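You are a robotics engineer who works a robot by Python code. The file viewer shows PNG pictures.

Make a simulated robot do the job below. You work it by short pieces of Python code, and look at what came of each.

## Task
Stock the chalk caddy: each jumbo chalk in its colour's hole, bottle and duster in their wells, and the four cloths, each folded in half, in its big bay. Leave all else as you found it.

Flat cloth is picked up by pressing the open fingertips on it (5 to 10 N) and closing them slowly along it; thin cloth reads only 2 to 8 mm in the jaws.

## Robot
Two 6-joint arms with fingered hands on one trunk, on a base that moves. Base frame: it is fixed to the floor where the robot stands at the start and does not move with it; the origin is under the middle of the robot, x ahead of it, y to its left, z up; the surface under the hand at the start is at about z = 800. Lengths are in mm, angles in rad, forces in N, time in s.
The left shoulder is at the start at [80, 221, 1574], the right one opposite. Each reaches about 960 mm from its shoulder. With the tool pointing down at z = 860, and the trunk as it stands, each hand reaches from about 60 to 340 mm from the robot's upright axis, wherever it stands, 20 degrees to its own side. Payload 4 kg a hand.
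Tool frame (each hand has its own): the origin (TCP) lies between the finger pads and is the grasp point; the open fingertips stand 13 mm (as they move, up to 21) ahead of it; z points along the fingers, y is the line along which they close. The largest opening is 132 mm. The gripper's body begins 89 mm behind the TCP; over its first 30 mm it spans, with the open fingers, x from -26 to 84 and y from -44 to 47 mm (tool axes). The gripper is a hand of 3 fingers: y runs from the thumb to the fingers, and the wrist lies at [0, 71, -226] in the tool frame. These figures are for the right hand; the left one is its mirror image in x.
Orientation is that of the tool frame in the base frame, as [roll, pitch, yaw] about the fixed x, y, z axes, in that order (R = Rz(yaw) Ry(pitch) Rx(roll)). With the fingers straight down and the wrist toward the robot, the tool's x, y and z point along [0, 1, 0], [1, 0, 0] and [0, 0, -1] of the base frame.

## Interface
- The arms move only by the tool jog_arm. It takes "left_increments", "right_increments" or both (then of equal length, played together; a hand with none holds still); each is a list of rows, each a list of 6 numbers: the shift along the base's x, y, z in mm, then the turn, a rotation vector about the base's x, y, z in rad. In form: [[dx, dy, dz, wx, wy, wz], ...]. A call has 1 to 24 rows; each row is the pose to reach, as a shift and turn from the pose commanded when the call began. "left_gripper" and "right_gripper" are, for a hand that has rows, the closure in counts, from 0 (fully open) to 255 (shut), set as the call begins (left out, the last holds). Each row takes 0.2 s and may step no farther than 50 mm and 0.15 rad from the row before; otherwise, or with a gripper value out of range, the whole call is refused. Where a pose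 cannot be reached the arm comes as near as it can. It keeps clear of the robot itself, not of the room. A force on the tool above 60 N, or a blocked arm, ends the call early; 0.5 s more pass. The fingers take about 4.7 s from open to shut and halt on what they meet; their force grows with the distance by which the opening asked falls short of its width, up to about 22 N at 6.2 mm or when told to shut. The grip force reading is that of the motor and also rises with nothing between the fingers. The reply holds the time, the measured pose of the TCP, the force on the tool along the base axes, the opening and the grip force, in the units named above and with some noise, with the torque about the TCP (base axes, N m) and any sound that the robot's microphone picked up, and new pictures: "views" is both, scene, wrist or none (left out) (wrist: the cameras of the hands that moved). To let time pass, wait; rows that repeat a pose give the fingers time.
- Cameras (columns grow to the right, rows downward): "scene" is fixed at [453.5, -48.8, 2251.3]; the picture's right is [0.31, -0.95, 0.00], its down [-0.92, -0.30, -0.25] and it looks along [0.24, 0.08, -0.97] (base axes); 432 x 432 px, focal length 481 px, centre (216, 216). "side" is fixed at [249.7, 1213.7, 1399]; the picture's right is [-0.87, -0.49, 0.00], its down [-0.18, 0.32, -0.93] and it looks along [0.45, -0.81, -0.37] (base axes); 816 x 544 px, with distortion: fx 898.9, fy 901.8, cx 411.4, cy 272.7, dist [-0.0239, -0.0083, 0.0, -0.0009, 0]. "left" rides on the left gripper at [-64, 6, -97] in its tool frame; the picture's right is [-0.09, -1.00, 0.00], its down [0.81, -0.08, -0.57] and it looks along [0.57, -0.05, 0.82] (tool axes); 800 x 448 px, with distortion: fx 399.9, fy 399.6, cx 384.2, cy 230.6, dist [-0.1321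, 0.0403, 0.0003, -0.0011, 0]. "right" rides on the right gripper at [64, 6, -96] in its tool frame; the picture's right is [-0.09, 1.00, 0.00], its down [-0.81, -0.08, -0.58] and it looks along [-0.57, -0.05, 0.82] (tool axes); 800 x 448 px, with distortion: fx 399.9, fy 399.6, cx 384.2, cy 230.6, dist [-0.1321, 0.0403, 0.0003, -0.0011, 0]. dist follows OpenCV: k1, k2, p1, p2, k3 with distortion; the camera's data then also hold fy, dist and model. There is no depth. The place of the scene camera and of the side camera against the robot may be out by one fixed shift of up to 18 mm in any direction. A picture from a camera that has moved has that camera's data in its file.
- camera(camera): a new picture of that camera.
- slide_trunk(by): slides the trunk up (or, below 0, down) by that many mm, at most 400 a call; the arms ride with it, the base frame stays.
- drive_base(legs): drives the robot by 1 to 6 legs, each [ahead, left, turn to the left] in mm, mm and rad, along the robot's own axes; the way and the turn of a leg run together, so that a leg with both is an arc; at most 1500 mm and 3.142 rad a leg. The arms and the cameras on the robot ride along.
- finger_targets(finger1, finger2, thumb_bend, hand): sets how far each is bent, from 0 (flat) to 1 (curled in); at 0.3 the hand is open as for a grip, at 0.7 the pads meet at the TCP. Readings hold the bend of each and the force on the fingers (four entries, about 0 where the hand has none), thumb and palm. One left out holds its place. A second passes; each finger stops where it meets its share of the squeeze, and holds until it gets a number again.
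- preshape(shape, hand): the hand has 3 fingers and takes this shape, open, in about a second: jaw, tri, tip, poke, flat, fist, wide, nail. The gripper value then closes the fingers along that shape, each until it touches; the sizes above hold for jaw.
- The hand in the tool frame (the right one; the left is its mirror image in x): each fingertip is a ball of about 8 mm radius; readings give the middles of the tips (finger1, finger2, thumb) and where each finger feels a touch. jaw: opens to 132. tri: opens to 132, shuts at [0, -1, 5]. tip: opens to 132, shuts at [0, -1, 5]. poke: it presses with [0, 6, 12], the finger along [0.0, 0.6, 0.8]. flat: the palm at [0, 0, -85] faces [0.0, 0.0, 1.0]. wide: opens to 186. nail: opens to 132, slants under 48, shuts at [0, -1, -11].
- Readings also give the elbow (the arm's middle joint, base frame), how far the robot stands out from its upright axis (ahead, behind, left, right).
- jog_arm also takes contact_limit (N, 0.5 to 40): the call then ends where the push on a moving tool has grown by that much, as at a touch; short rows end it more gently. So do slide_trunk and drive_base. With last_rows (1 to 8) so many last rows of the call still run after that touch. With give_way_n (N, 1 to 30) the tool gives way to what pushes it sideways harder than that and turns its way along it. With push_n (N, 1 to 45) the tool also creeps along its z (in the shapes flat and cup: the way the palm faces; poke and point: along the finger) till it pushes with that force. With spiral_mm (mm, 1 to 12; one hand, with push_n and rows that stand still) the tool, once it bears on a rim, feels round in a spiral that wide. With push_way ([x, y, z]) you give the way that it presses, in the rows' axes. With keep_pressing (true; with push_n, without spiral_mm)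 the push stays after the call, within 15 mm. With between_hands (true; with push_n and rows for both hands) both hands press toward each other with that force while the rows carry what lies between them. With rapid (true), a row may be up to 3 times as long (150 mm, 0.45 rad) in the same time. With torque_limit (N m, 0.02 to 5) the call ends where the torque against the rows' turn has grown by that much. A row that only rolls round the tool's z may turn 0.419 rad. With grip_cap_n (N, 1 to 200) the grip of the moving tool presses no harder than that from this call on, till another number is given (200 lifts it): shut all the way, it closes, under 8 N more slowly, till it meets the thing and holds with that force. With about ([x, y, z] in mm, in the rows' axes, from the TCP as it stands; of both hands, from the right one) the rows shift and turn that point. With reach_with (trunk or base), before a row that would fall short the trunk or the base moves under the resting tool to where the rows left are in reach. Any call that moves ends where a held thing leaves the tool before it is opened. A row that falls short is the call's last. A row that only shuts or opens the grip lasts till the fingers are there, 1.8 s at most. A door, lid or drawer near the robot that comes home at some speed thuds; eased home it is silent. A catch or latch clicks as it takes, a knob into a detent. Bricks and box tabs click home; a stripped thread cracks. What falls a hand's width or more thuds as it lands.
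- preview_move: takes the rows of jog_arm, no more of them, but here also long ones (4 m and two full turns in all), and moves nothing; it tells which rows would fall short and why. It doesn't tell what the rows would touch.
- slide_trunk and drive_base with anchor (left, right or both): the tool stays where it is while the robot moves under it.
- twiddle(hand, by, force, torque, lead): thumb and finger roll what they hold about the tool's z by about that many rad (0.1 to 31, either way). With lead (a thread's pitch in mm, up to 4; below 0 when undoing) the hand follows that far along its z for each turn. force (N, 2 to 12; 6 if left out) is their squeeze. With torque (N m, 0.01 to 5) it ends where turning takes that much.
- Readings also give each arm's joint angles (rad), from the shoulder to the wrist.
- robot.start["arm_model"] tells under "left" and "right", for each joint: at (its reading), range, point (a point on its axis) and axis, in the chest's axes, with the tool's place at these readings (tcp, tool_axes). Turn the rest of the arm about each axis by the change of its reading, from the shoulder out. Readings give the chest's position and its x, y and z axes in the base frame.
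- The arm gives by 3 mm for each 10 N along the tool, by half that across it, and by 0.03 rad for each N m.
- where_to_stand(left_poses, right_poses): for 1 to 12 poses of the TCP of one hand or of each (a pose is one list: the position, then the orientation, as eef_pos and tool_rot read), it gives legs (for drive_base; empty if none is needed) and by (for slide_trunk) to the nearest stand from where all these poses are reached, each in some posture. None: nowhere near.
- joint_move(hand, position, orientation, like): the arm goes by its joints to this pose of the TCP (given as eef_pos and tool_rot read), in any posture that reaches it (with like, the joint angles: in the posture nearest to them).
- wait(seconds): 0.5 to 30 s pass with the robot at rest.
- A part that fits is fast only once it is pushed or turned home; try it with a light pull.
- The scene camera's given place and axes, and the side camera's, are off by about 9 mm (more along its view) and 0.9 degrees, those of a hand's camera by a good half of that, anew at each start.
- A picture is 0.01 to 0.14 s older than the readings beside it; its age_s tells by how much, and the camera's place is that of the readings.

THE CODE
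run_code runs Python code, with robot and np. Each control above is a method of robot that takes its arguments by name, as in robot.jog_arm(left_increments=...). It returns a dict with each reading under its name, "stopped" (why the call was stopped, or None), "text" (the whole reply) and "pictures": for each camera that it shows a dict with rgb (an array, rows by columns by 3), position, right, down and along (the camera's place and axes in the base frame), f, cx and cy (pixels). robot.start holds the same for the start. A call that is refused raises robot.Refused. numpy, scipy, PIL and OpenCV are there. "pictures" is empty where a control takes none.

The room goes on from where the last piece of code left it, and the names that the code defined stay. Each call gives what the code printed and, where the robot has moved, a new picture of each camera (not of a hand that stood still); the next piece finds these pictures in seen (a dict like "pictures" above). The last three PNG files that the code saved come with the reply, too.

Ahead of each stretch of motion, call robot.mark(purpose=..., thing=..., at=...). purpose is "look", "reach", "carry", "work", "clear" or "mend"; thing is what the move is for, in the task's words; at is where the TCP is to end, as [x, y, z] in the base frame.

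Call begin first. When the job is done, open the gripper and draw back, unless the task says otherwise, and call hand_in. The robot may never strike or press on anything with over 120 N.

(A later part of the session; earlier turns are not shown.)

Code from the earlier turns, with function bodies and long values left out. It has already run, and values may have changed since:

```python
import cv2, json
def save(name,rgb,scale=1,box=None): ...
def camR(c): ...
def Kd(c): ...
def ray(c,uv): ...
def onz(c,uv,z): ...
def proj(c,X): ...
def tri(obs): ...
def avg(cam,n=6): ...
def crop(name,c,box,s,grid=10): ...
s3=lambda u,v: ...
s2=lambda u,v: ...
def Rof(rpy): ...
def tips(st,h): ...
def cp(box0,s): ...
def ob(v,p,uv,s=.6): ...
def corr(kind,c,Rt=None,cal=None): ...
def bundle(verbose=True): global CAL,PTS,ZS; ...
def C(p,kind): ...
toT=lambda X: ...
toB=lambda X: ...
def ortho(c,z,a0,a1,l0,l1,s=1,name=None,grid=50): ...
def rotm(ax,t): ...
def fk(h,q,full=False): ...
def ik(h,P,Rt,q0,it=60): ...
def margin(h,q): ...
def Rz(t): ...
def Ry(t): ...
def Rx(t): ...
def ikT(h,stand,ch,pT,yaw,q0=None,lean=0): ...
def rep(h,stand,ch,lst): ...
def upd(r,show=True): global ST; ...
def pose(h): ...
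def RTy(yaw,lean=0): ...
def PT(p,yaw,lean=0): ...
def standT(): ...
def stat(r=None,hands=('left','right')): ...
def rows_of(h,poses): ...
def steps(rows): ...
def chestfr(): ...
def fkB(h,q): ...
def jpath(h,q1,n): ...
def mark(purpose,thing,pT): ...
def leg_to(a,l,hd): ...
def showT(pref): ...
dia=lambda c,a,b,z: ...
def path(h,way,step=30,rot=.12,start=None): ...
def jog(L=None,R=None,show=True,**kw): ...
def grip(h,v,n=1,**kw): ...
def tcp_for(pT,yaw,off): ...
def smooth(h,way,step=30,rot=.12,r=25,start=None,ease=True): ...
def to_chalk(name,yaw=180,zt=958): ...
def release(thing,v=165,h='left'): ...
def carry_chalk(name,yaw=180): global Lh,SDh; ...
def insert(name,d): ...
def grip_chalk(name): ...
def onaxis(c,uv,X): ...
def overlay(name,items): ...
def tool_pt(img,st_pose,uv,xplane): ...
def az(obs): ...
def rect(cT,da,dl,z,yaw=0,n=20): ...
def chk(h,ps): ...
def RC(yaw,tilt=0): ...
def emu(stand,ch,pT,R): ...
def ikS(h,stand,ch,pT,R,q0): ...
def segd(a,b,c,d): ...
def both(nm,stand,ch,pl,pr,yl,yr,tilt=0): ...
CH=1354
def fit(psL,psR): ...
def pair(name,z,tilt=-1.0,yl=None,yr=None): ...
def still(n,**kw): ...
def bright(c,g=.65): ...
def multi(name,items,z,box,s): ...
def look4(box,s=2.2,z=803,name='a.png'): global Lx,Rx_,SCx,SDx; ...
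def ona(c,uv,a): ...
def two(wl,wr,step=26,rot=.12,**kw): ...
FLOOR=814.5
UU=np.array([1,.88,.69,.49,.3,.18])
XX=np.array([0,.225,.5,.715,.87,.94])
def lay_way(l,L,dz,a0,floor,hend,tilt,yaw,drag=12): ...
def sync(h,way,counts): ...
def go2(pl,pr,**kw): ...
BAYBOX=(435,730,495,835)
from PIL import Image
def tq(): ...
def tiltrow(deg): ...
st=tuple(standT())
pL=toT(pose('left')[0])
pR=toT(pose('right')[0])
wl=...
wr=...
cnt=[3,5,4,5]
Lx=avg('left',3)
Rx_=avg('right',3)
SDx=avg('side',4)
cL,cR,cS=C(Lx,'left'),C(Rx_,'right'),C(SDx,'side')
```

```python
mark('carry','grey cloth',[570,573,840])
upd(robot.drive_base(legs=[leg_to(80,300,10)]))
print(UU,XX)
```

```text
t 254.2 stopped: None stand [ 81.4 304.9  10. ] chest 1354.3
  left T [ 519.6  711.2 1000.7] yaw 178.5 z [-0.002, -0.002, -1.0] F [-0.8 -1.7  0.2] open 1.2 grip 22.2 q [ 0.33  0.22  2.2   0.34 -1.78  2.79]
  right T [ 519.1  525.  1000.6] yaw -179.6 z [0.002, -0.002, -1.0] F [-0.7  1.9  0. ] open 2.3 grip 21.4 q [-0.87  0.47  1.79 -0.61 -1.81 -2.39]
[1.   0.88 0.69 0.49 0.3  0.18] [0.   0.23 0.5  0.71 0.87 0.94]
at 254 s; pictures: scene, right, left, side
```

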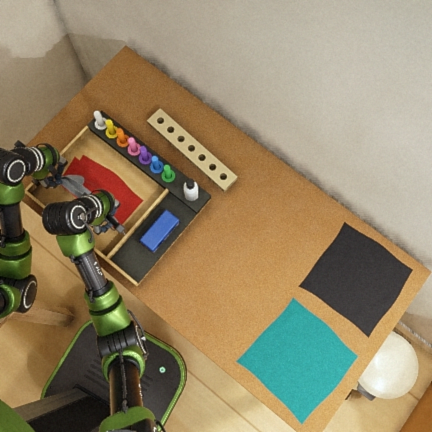

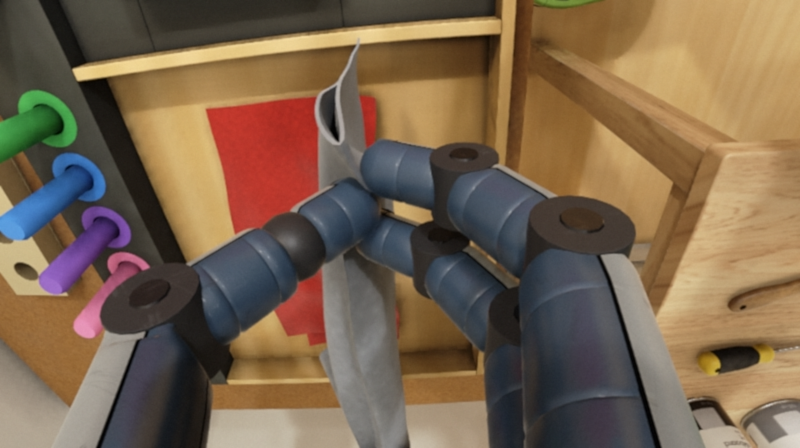

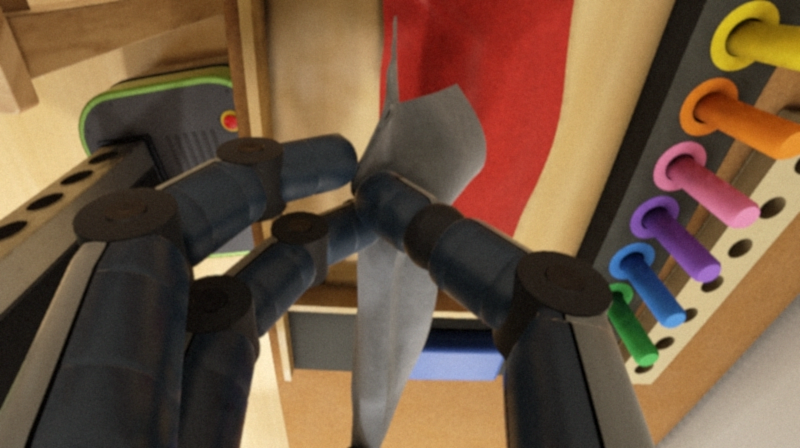

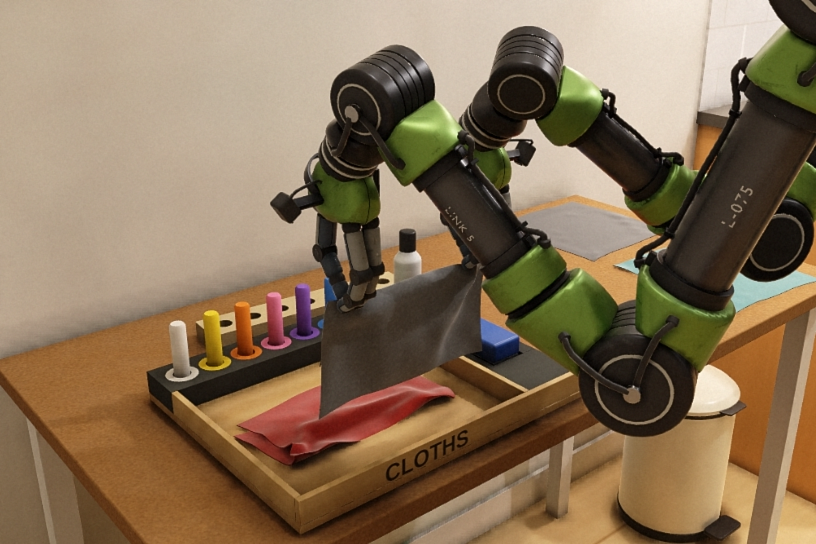

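```python
def sim2d(path,L1,L2,c=16.,mu=.7,ds=7.,T=None,flare=0,record=None):
    """path: list of (t,x,h,tilt). two strips clamped at the pinch; mm, quasi-static"""
    g=9810.;B=g*c**3;dt=2.0e-4;path=np.array(path,float)
    out=[]
    S=[]
    for L,sg in((L1,-1),(L2,1)):
        n=int(round(L/ds));d=L/n
        X=np.stack([np.full(n+1,path[0,1]+sg*1.0),path[0,2]-d*np.arange(n+1)],1);S.append([X,np.zeros_like(X),d,sg])
    nst=int(path[-1,0]/dt)
    for k in range(nst):
        t=k*dt;x,h,ti=[np.interp(t,path[:,0],path[:,j]) for j in(1,2,3)]
        for j,s in enumerate(S):
            X,V,d,sg=s;ang=np.radians(ti+(flare if sg>0 else 0))
            e=np.diff(X,axis=0);ln=np.linalg.norm(e,axis=1);u=e/ln[:,None];nrm=np.stack([-u[:,1],u[:,0]],1)
            th=np.arctan2(u[:,0],-u[:,1]);dth=np.diff(np.concatenate([[ang],th]));dth=(dth+np.pi)%(2*np.pi)-np.pi
            M=B*dth/d;Q=(np.append(M[1:],0)-M)/ln
            F=np.zeros_like(X);f=Q[:,None]*nrm-(4e6*d*(ln-d))[:,None]*u
            F[1:]+=f;F[:-1]-=f
            V+=dt*(F/d+[0,-g]-12*V);fl=0. if j==0 else 1.5
            Xn=X+dt*V;pen=fl-Xn[:,1];m=pen>0
            dx=Xn[m,0]-X[m,0];Xn[m,0]-=np.sign(dx)*np.minimum(abs(dx),mu*pen[m]);Xn[m,1]=fl
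            Xn[0]=[x+sg*1.0,h];s[1]=(Xn-X)/dt;s[0]=Xn
        if k%int(.2/dt)==0 or k==nst-1: out.append([s[0].copy() for s in S])
    return out
def draw(outs,name):
    ims=[]
    for o in outs:
        im=np.full((330,460,3),255,np.uint8)
        for i,fr in enumerate(o):
            for X,col in zip(fr,((220,0,0),(0,0,220))):
                cc=col if i==len(o)-1 else tuple(int(255-(255-v)*.35) for v in col)
                cv2.polylines(im,[np.stack([330+2*X[:,0],320-2*X[:,1]],1).astype(np.int32)],False,cc,1,cv2.LINE_AA)
        cv2.putText(im,'bottom %.0f top %.0f'%(o[-1][0][-1,0],o[-1][1][-1,0]),(5,15),0,.5,(0,0,0));ims.append(im)
    Image.fromarray(np.vstack([np.hstack(ims[i:i+3]) for i in range(0,len(ims),3)])).save(name)
L1,L2=129,100
def mk(pts): return [(0,0,140,0),(.3,0,140,0)]+[(.3+.4*(i+1),)+tuple(p) for i,p in enumerate(pts)]+[(.6+.4*len(pts),)+tuple(pts[-1])]
A=mk([(0,128,0),(-24,107,5),(-46,86,10),(-68,64,15),(-90,42,20),(-112,22,25)])
Bp=mk([(0,128,0),(-14,116,5),(-8,99,12),(-26,80,16),(-48,60,20),(-70,40,23),(-90,22,25)])
Cp=mk([(0,128,0),(-14,116,8),(-14,99,20),(-32,80,25),(-54,60,25),(-76,40,25),(-96,22,25)])
import time;t0=time.time()
outs=[sim2d(p,L1,L2,c=c) for c in(14,24) for p in(A,Bp,Cp)]
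draw(outs,'a.png');print(time.time()-t0)
```

```text
15.60765528678894
at 254 s; pictures: a.png
```

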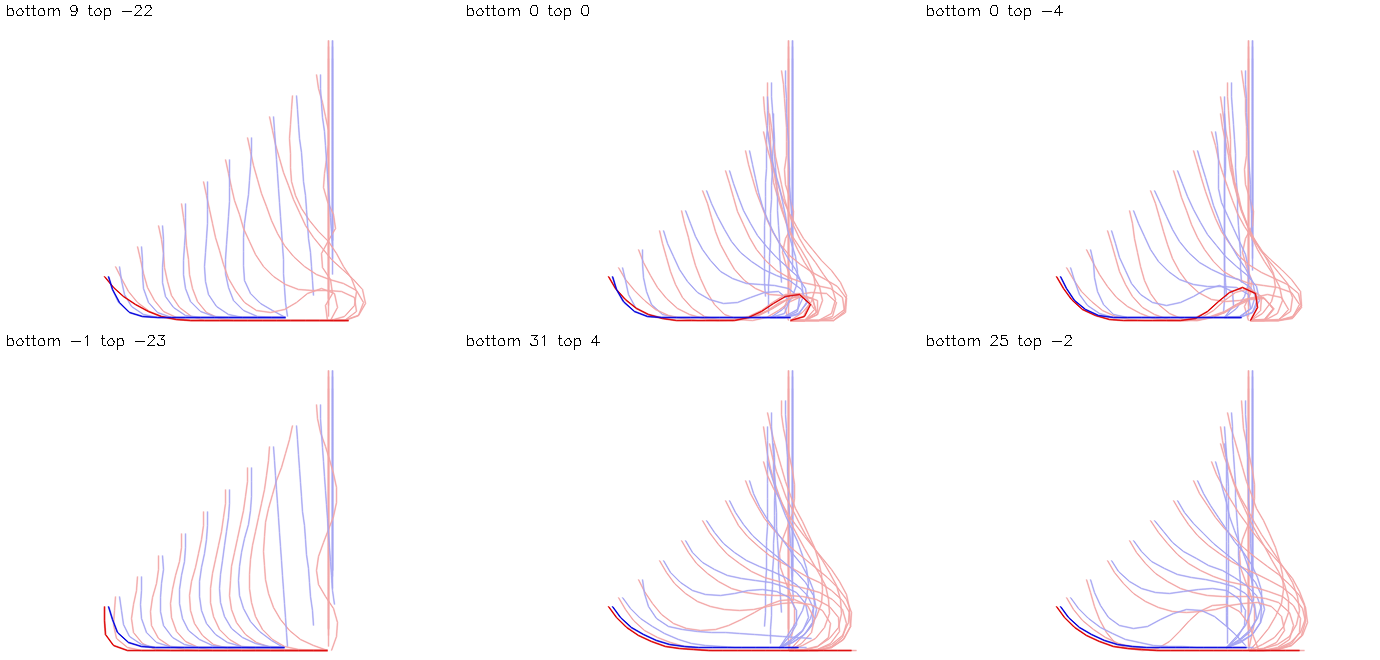

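```python
def mk2(pts): return [(0,)+tuple(pts[0]),(.1,)+tuple(pts[0])]+[(.1+.4*(i+1),)+tuple(p) for i,p in enumerate(pts[1:])]+[(.0+.4*len(pts),)+tuple(pts[-1])]
A=mk2([(14,134,0),(-8,126,0),(-22,116,0),(-14,103,0),(-30,92,0),(-50,76,3),(-68,58,6),(-84,40,10),(-98,20,15)])
Bp=mk2([(14,134,0),(-8,126,0),(-18,116,0),(-8,103,0),(-22,94,0),(-40,78,3),(-58,60,6),(-74,42,10),(-90,20,15)])
Cp=mk2([(14,134,0),(-8,126,0),(-18,116,0),(-22,103,0),(-36,92,0),(-54,76,3),(-72,58,6),(-88,40,10),(-102,20,15)])
t0=time.time()
outs=[sim2d(p,L1,L2,c=c) for c in(14,22) for p in(A,Bp,Cp)]
draw(outs,'a.png');print(time.time()-t0)
```

```text
13.063374280929565
at 254 s; pictures: a.png
```

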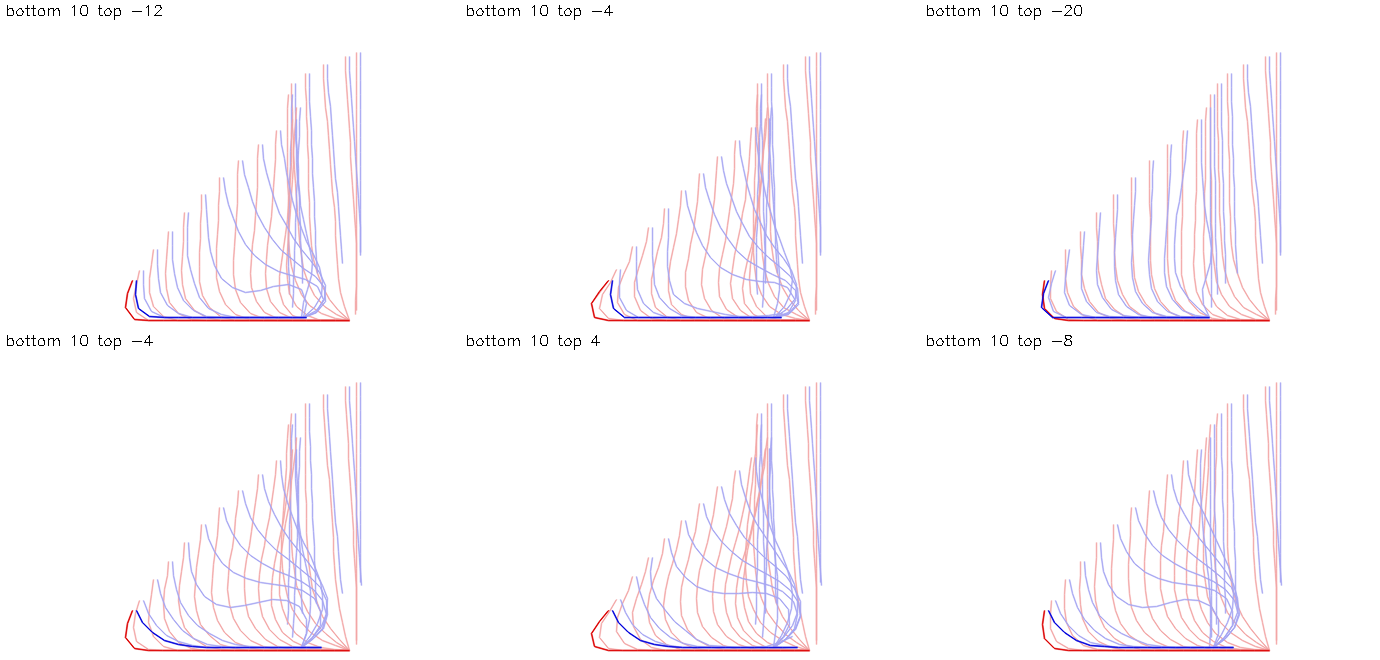

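```python
A0=660;dz=7
def wp(l,x,h,yaw,tilt=0,fl=FLOOR+.5): R=RC(yaw,tilt);return (toB([A0+x,l,fl+h])-R[:,2]*dz,R)
lL,lR=754,570
wl=[wp(lL-8,-40,168,178.5),wp(lL,8,150,178.5),wp(lL,13,137,178.5),wp(lL,-9,129,178.5),wp(lL,-18,118,178.5),wp(lL,-20,107,178.5)]
wr=[wp(lR-8,-40,165,180),wp(lR,9,146,180),wp(lR,15,132,180),wp(lR,-7,124,180),wp(lR,-14,114,180),wp(lR,-10,104,180)]
cnt=[5,3,2,2,1,1]
r=go2(sync('left',wl,cnt),sync('right',wr,cnt))
Lx=avg('left',3);Rx_=avg('right',3);SDx=avg('side',4)
crop('a.png',SDx,(200,230,480,470),4,20)
```

```text
t 258.2 stopped: None stand [ 81.4 304.9  10. ] chest 1354.4
  left T [639.6 754.1 928.5] yaw 178.5 z [-0.004, -0.003, -1.0] F [-0.1 -2.1  0.6] open 0.0 grip 21.6 q [ 0.29  0.4   1.68  0.31 -1.45  2.72]
  right T [649.7 571.1 925.6] yaw 179.9 z [-0.002, 0.002, -1.0] F [0.2 2.5 0.3] open 2.3 grip 22.2 q [-0.72  0.68  1.19 -0.53 -1.41 -2.28]
at 259 s; pictures: scene, right, left, side, a.png
```

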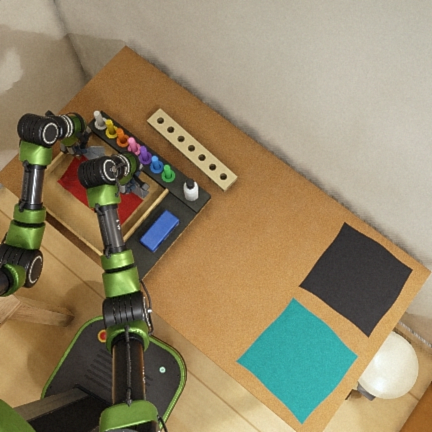

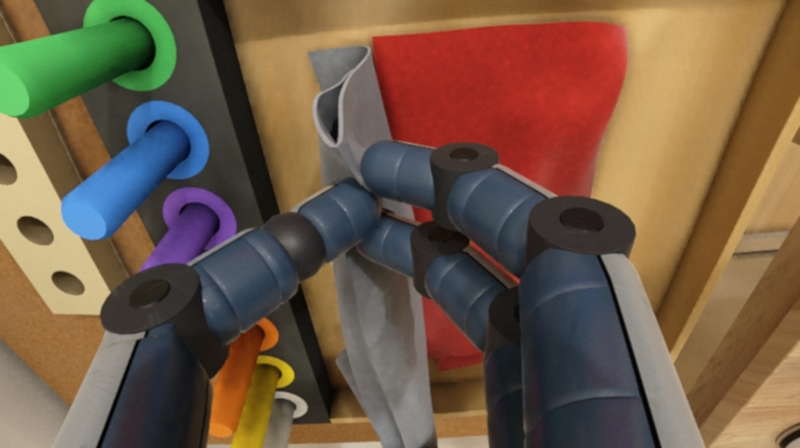

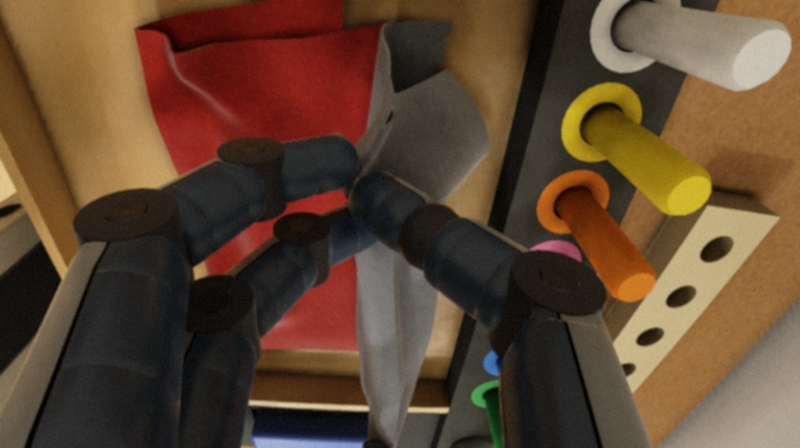

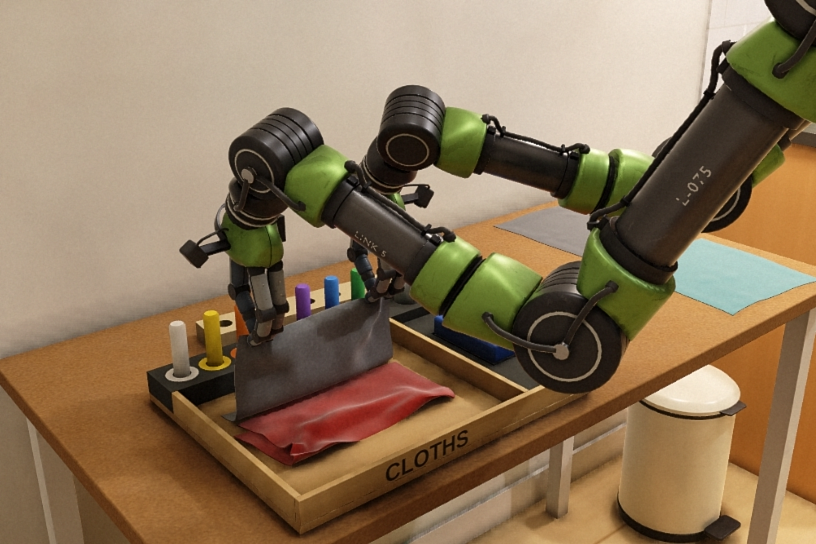

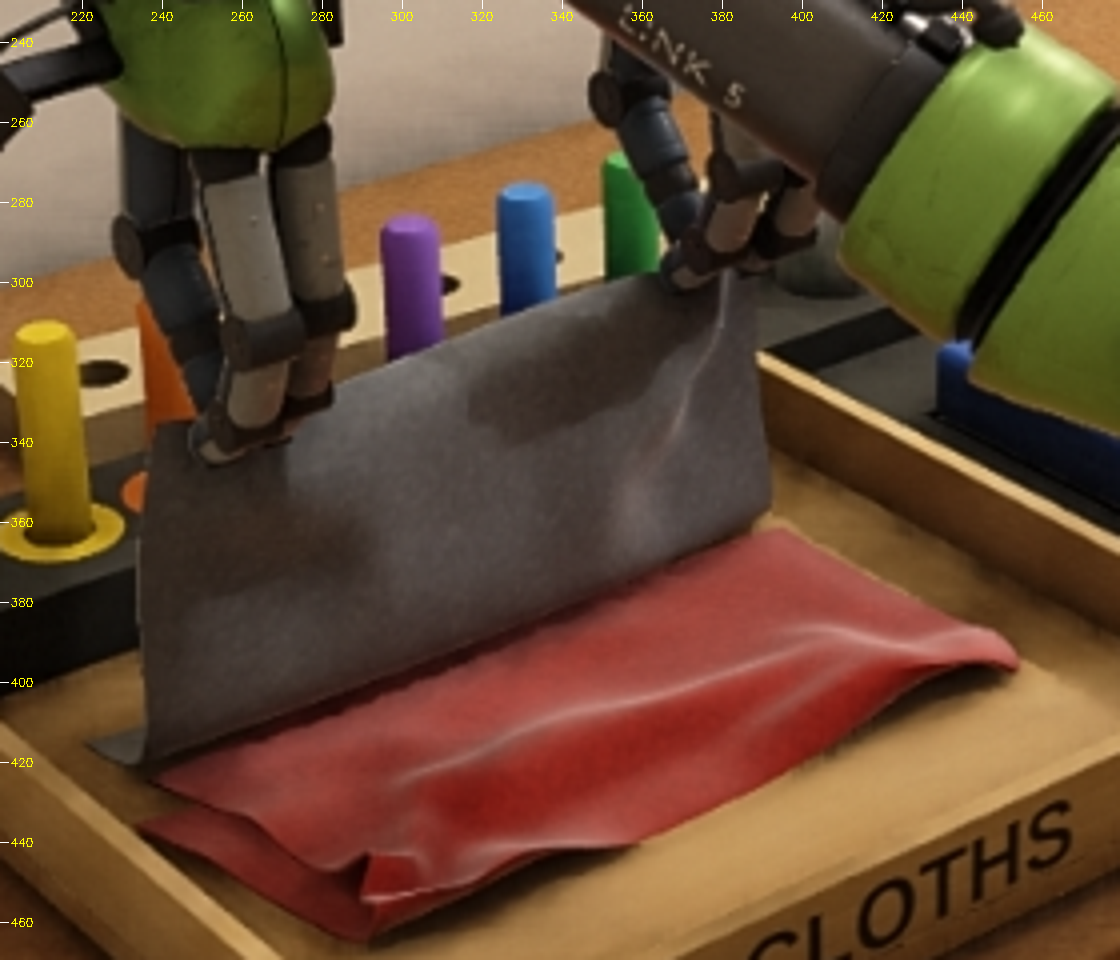

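```python
cL,cR,cS=C(Lx,'left'),C(Rx_,'right'),C(SDx,'side')
print('near-left',toT(onz(cL,(452,21),816)).round(),'near-right',toT(onz(cR,(309,52),816)).round())
for z in(822,828,834): print(z,'far-left',toT(onz(cL,(445,68),z)).round(),'far-right',toT(onz(cR,(346,77),z)).round())
crop('a.png',bright(Lx,.7),(330,0,520,220),4.5,20);crop('b.png',Rx_,(280,20,420,190),5.5,20)
```

```text
near-left [675. 792. 816.] near-right [678. 546. 816.]
822 far-left [674. 770. 822.] far-right [661. 558. 822.]
828 far-left [673. 771. 828.] far-right [660. 557. 828.]
834 far-left [672. 773. 834.] far-right [659. 556. 834.]
at 259 s; pictures: a.png, b.png
```

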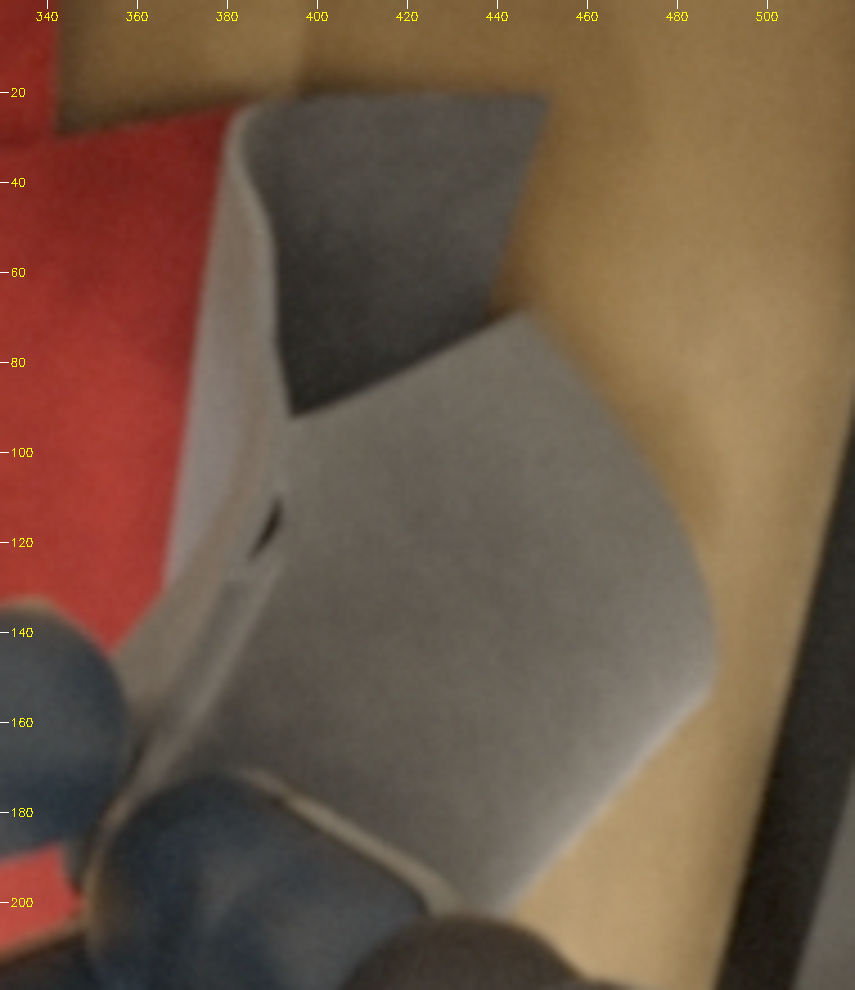

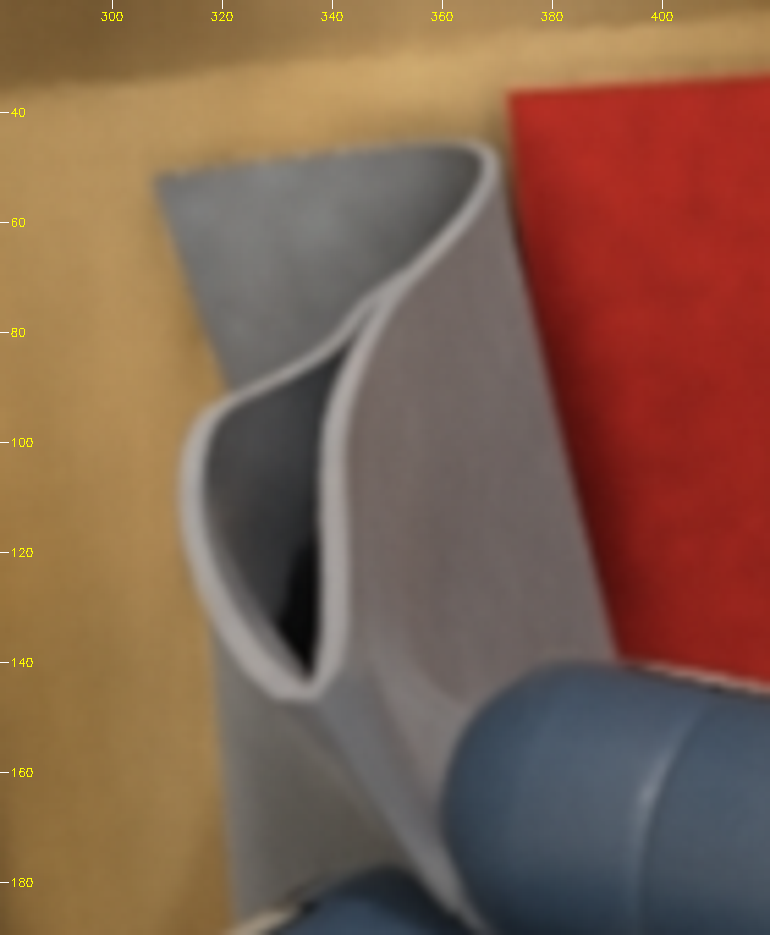

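```python
wl=[wp(lL-.5,x,h,178.5,t) for x,h,t in[(-23,97,0),(-32,86,0),(-45,72,3),(-58,57,6),(-70,42,10),(-81,26,14)]]
wr=[wp(lR+1.5,x,h,180,t) for x,h,t in[(-12,96,0),(-26,87,0),(-43,74,3),(-60,58,6),(-75,42,10),(-87,26,14)]]
cnt=[1,1,2,2,2,2]
r=go2(sync('left',wl,cnt),sync('right',wr,cnt))
look4(BAYBOX,s=2.0,z=820)
```

```text
t 261.3 stopped: None stand [ 81.4 304.9  10. ] chest 1354.4
  left T [577.4 753.8 849. ] yaw 178.8 z [0.242, -0.003, -0.97] F [-0.8 -2.8  1. ] open 0.0 grip 22.6 q [ 0.41  0.07  1.82  0.55 -1.1   2.48]
  right T [571.  570.9 848.3] yaw 180.0 z [0.24, 0.002, -0.971] F [ 0.6  2.5 -0.8] open 2.0 grip 22.2 q [-0.91  0.43  1.32 -0.84 -1.3  -2.01]
at 262 s; pictures: scene, right, left, side, a.png
```

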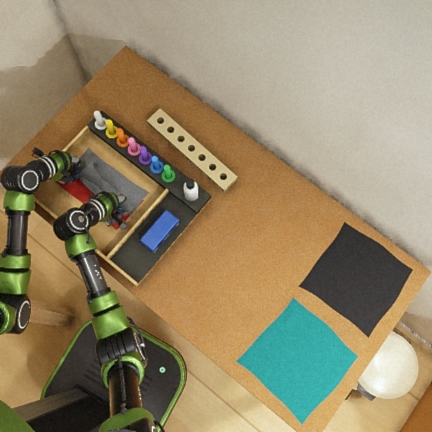

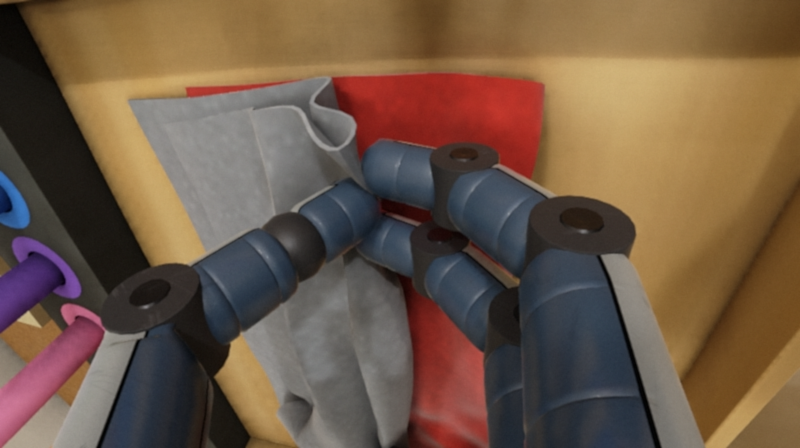

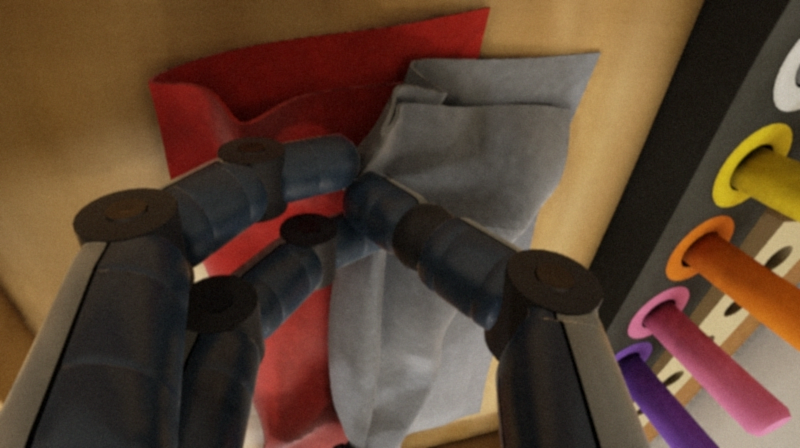

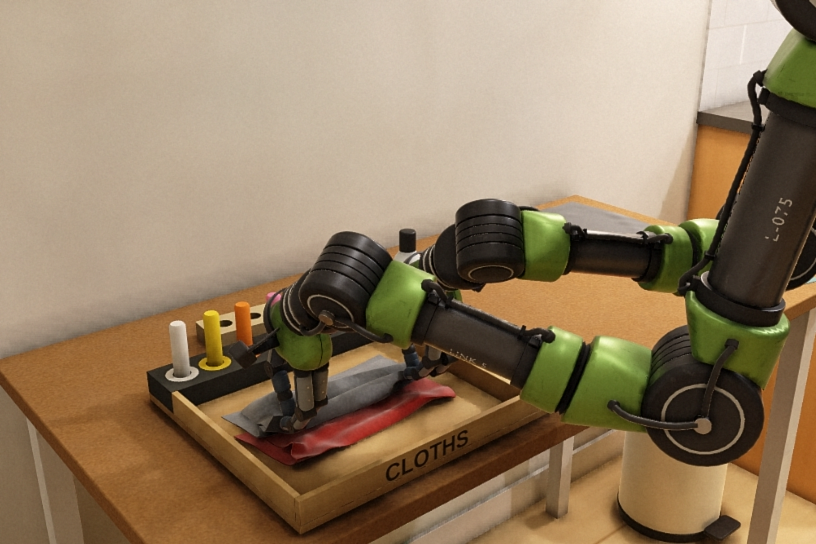

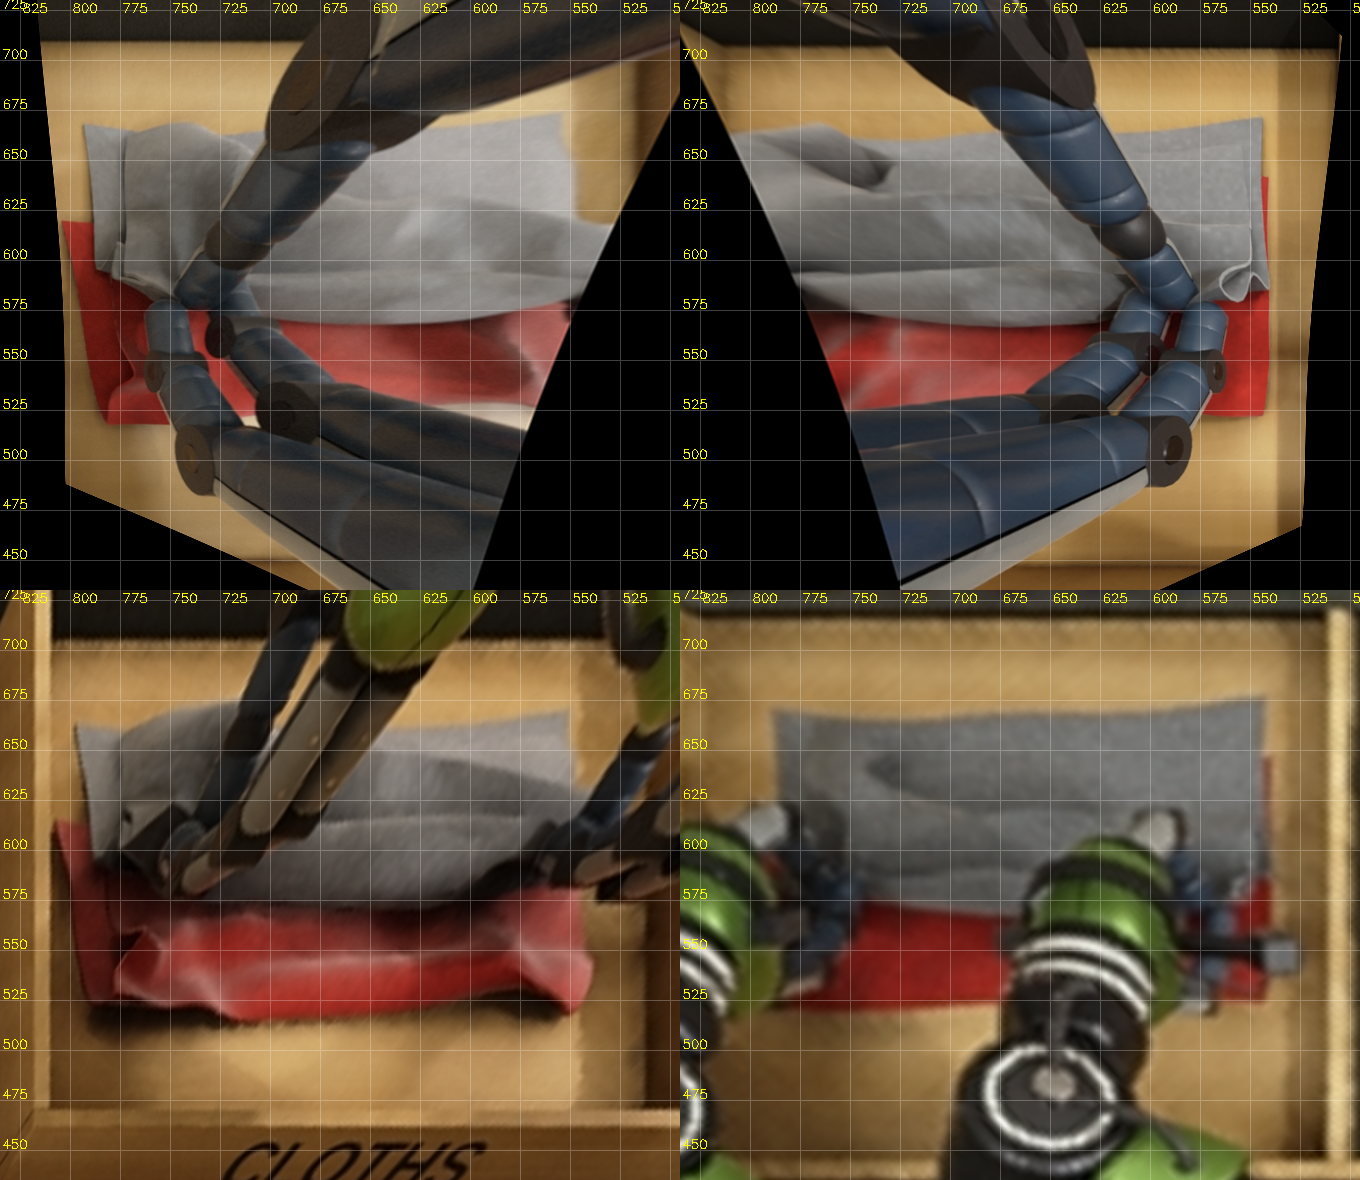

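```python
crop('a.png',bright(Lx,.55),(320,30,620,280),4,20);crop('b.png',Rx_,(110,50,430,448),2.8,20);crop('c.png',bright(SDx,.7),(215,335,465,470),5,20)
```

```text
at 262 s; pictures: a.png, b.png, c.png
```

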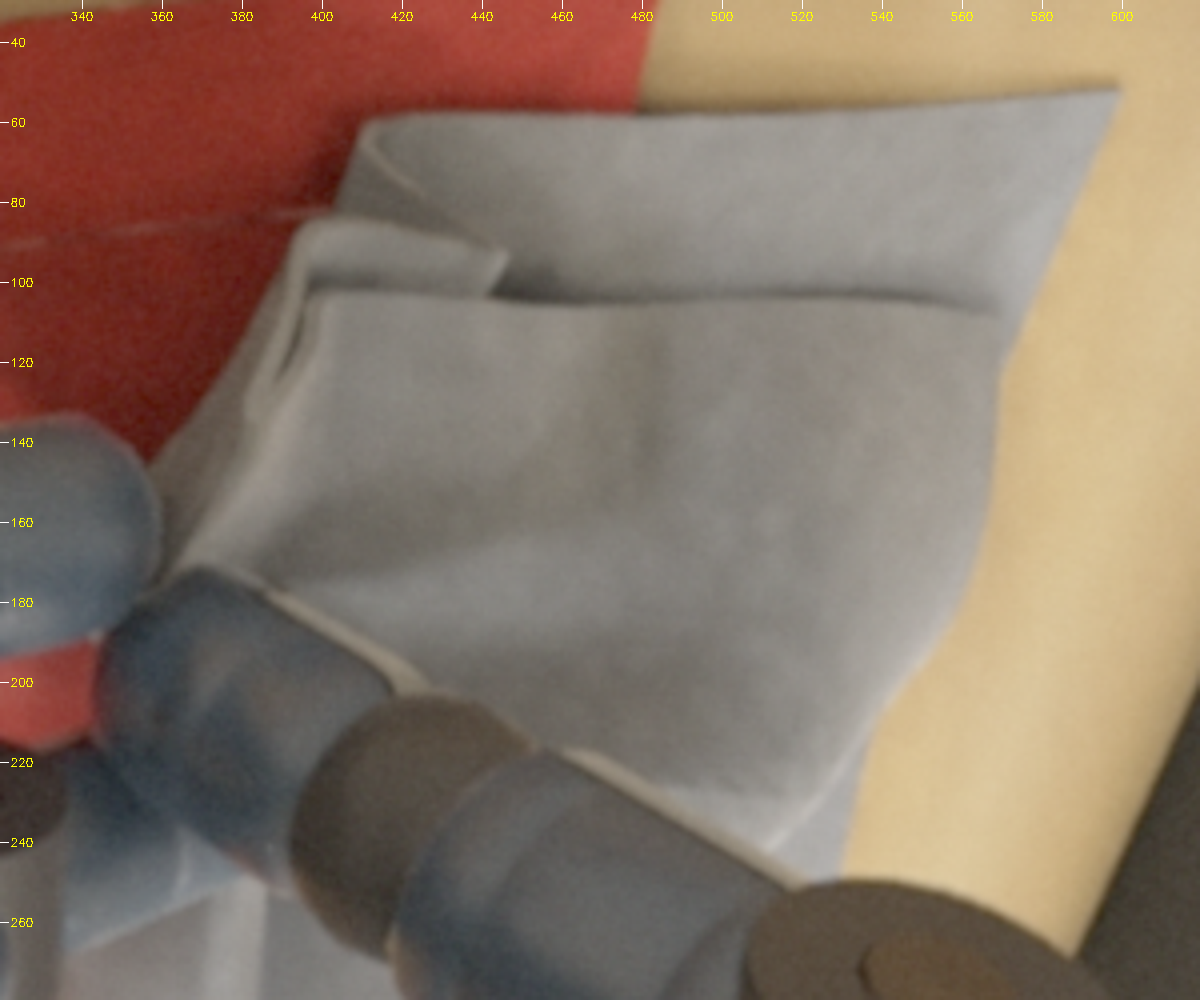

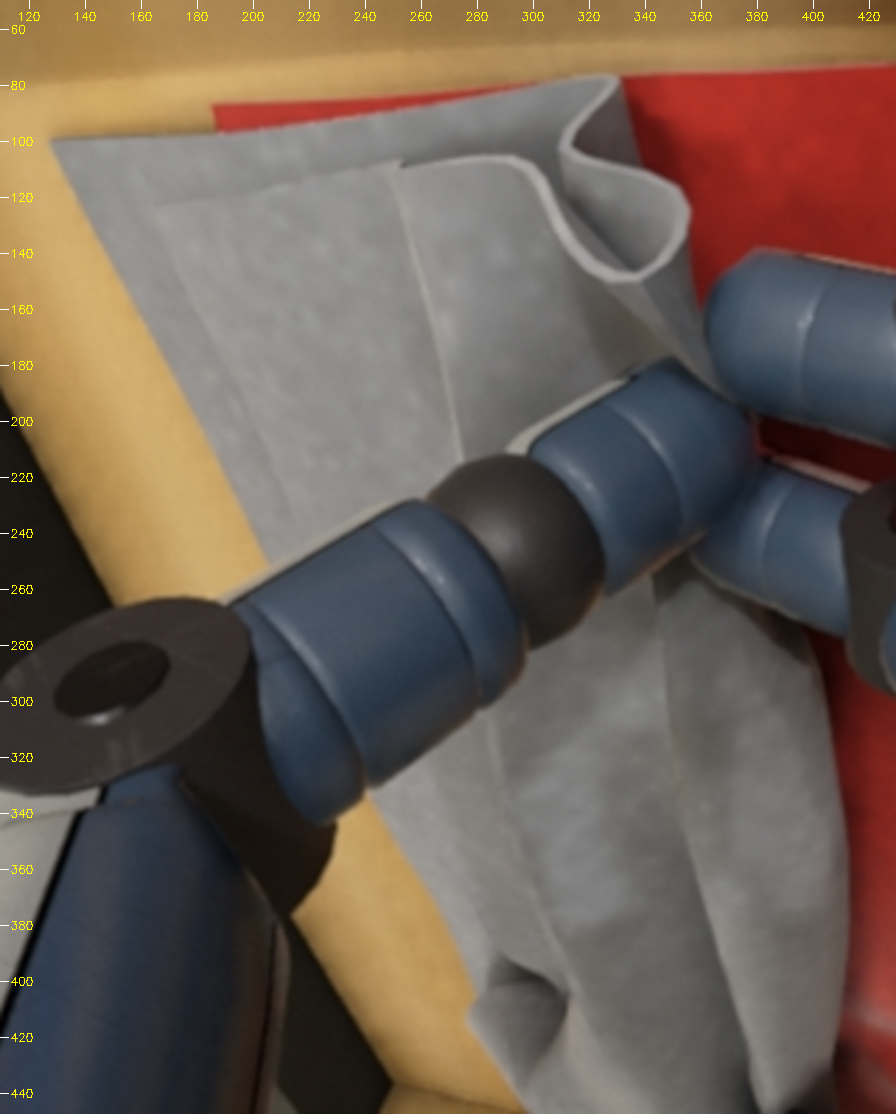

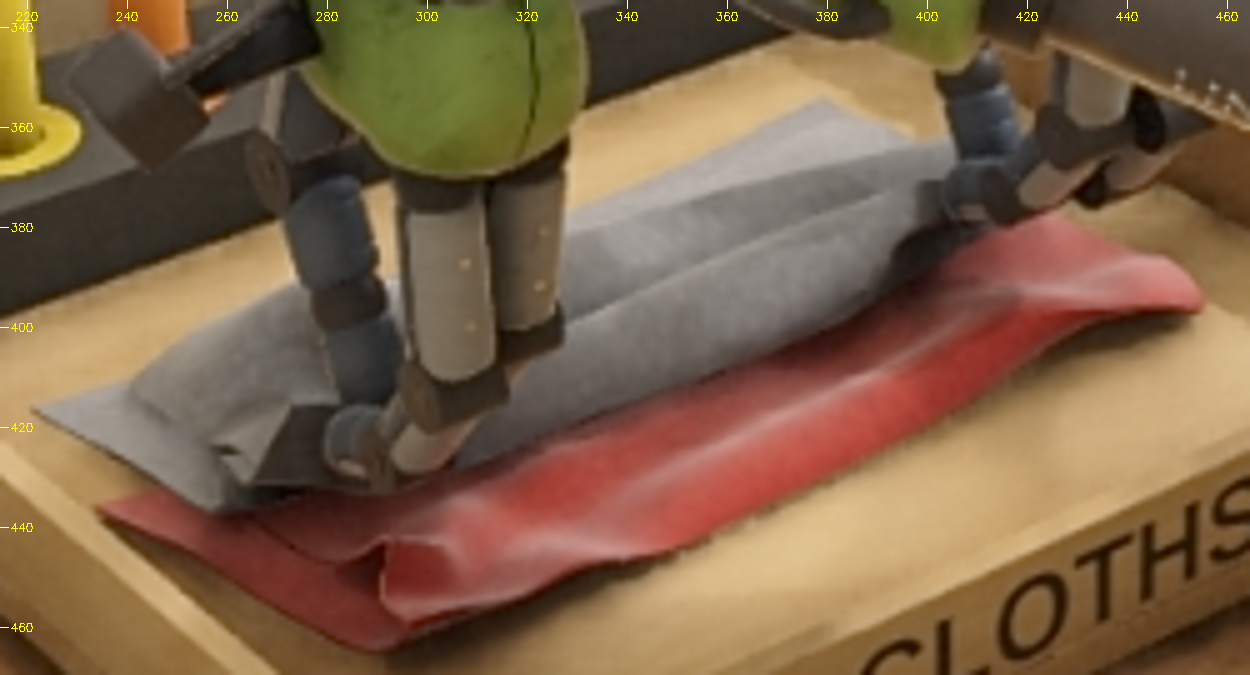

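```python
mark('work','grey cloth',[568,571,848])
wl=[wp(lL-1,x,h,178.5,t) for x,h,t in[(-78,56,2),(-86,46,-8),(-90,28,-8)]]
wr=[wp(lR+2,x,h,180,t) for x,h,t in[(-82,54,2),(-90,45,-8),(-94,28,-8)]]
cnt=[3,2,3]
r=go2(sync('left',wl,cnt),sync('right',wr,cnt))
look4(BAYBOX,s=2.0,z=820)
crop('b.png',bright(Lx,.55),(260,20,620,330),3,20);crop('c.png',Rx_,(130,50,470,448),2.6,20)
```

```text
t 263.6 stopped: None stand [ 81.4 304.9  10. ] chest 1354.4
  left T [571.2 752.5 848.7] yaw 178.3 z [-0.136, 0.002, -0.991] F [ 0.  -1.2  1.2] open 0.0 grip 21.9 q [ 0.32  0.25  1.68  0.28 -1.43  2.65]
  right T [567.6 572.1 849.8] yaw -179.8 z [-0.135, -0.004, -0.991] F [-0.5  2.2  0.1] open 1.7 grip 22.0 q [-0.79  0.56  1.19 -0.46 -1.43 -2.19]
at 264 s; pictures: scene, right, left, side, a.png, b.png, c.png
```

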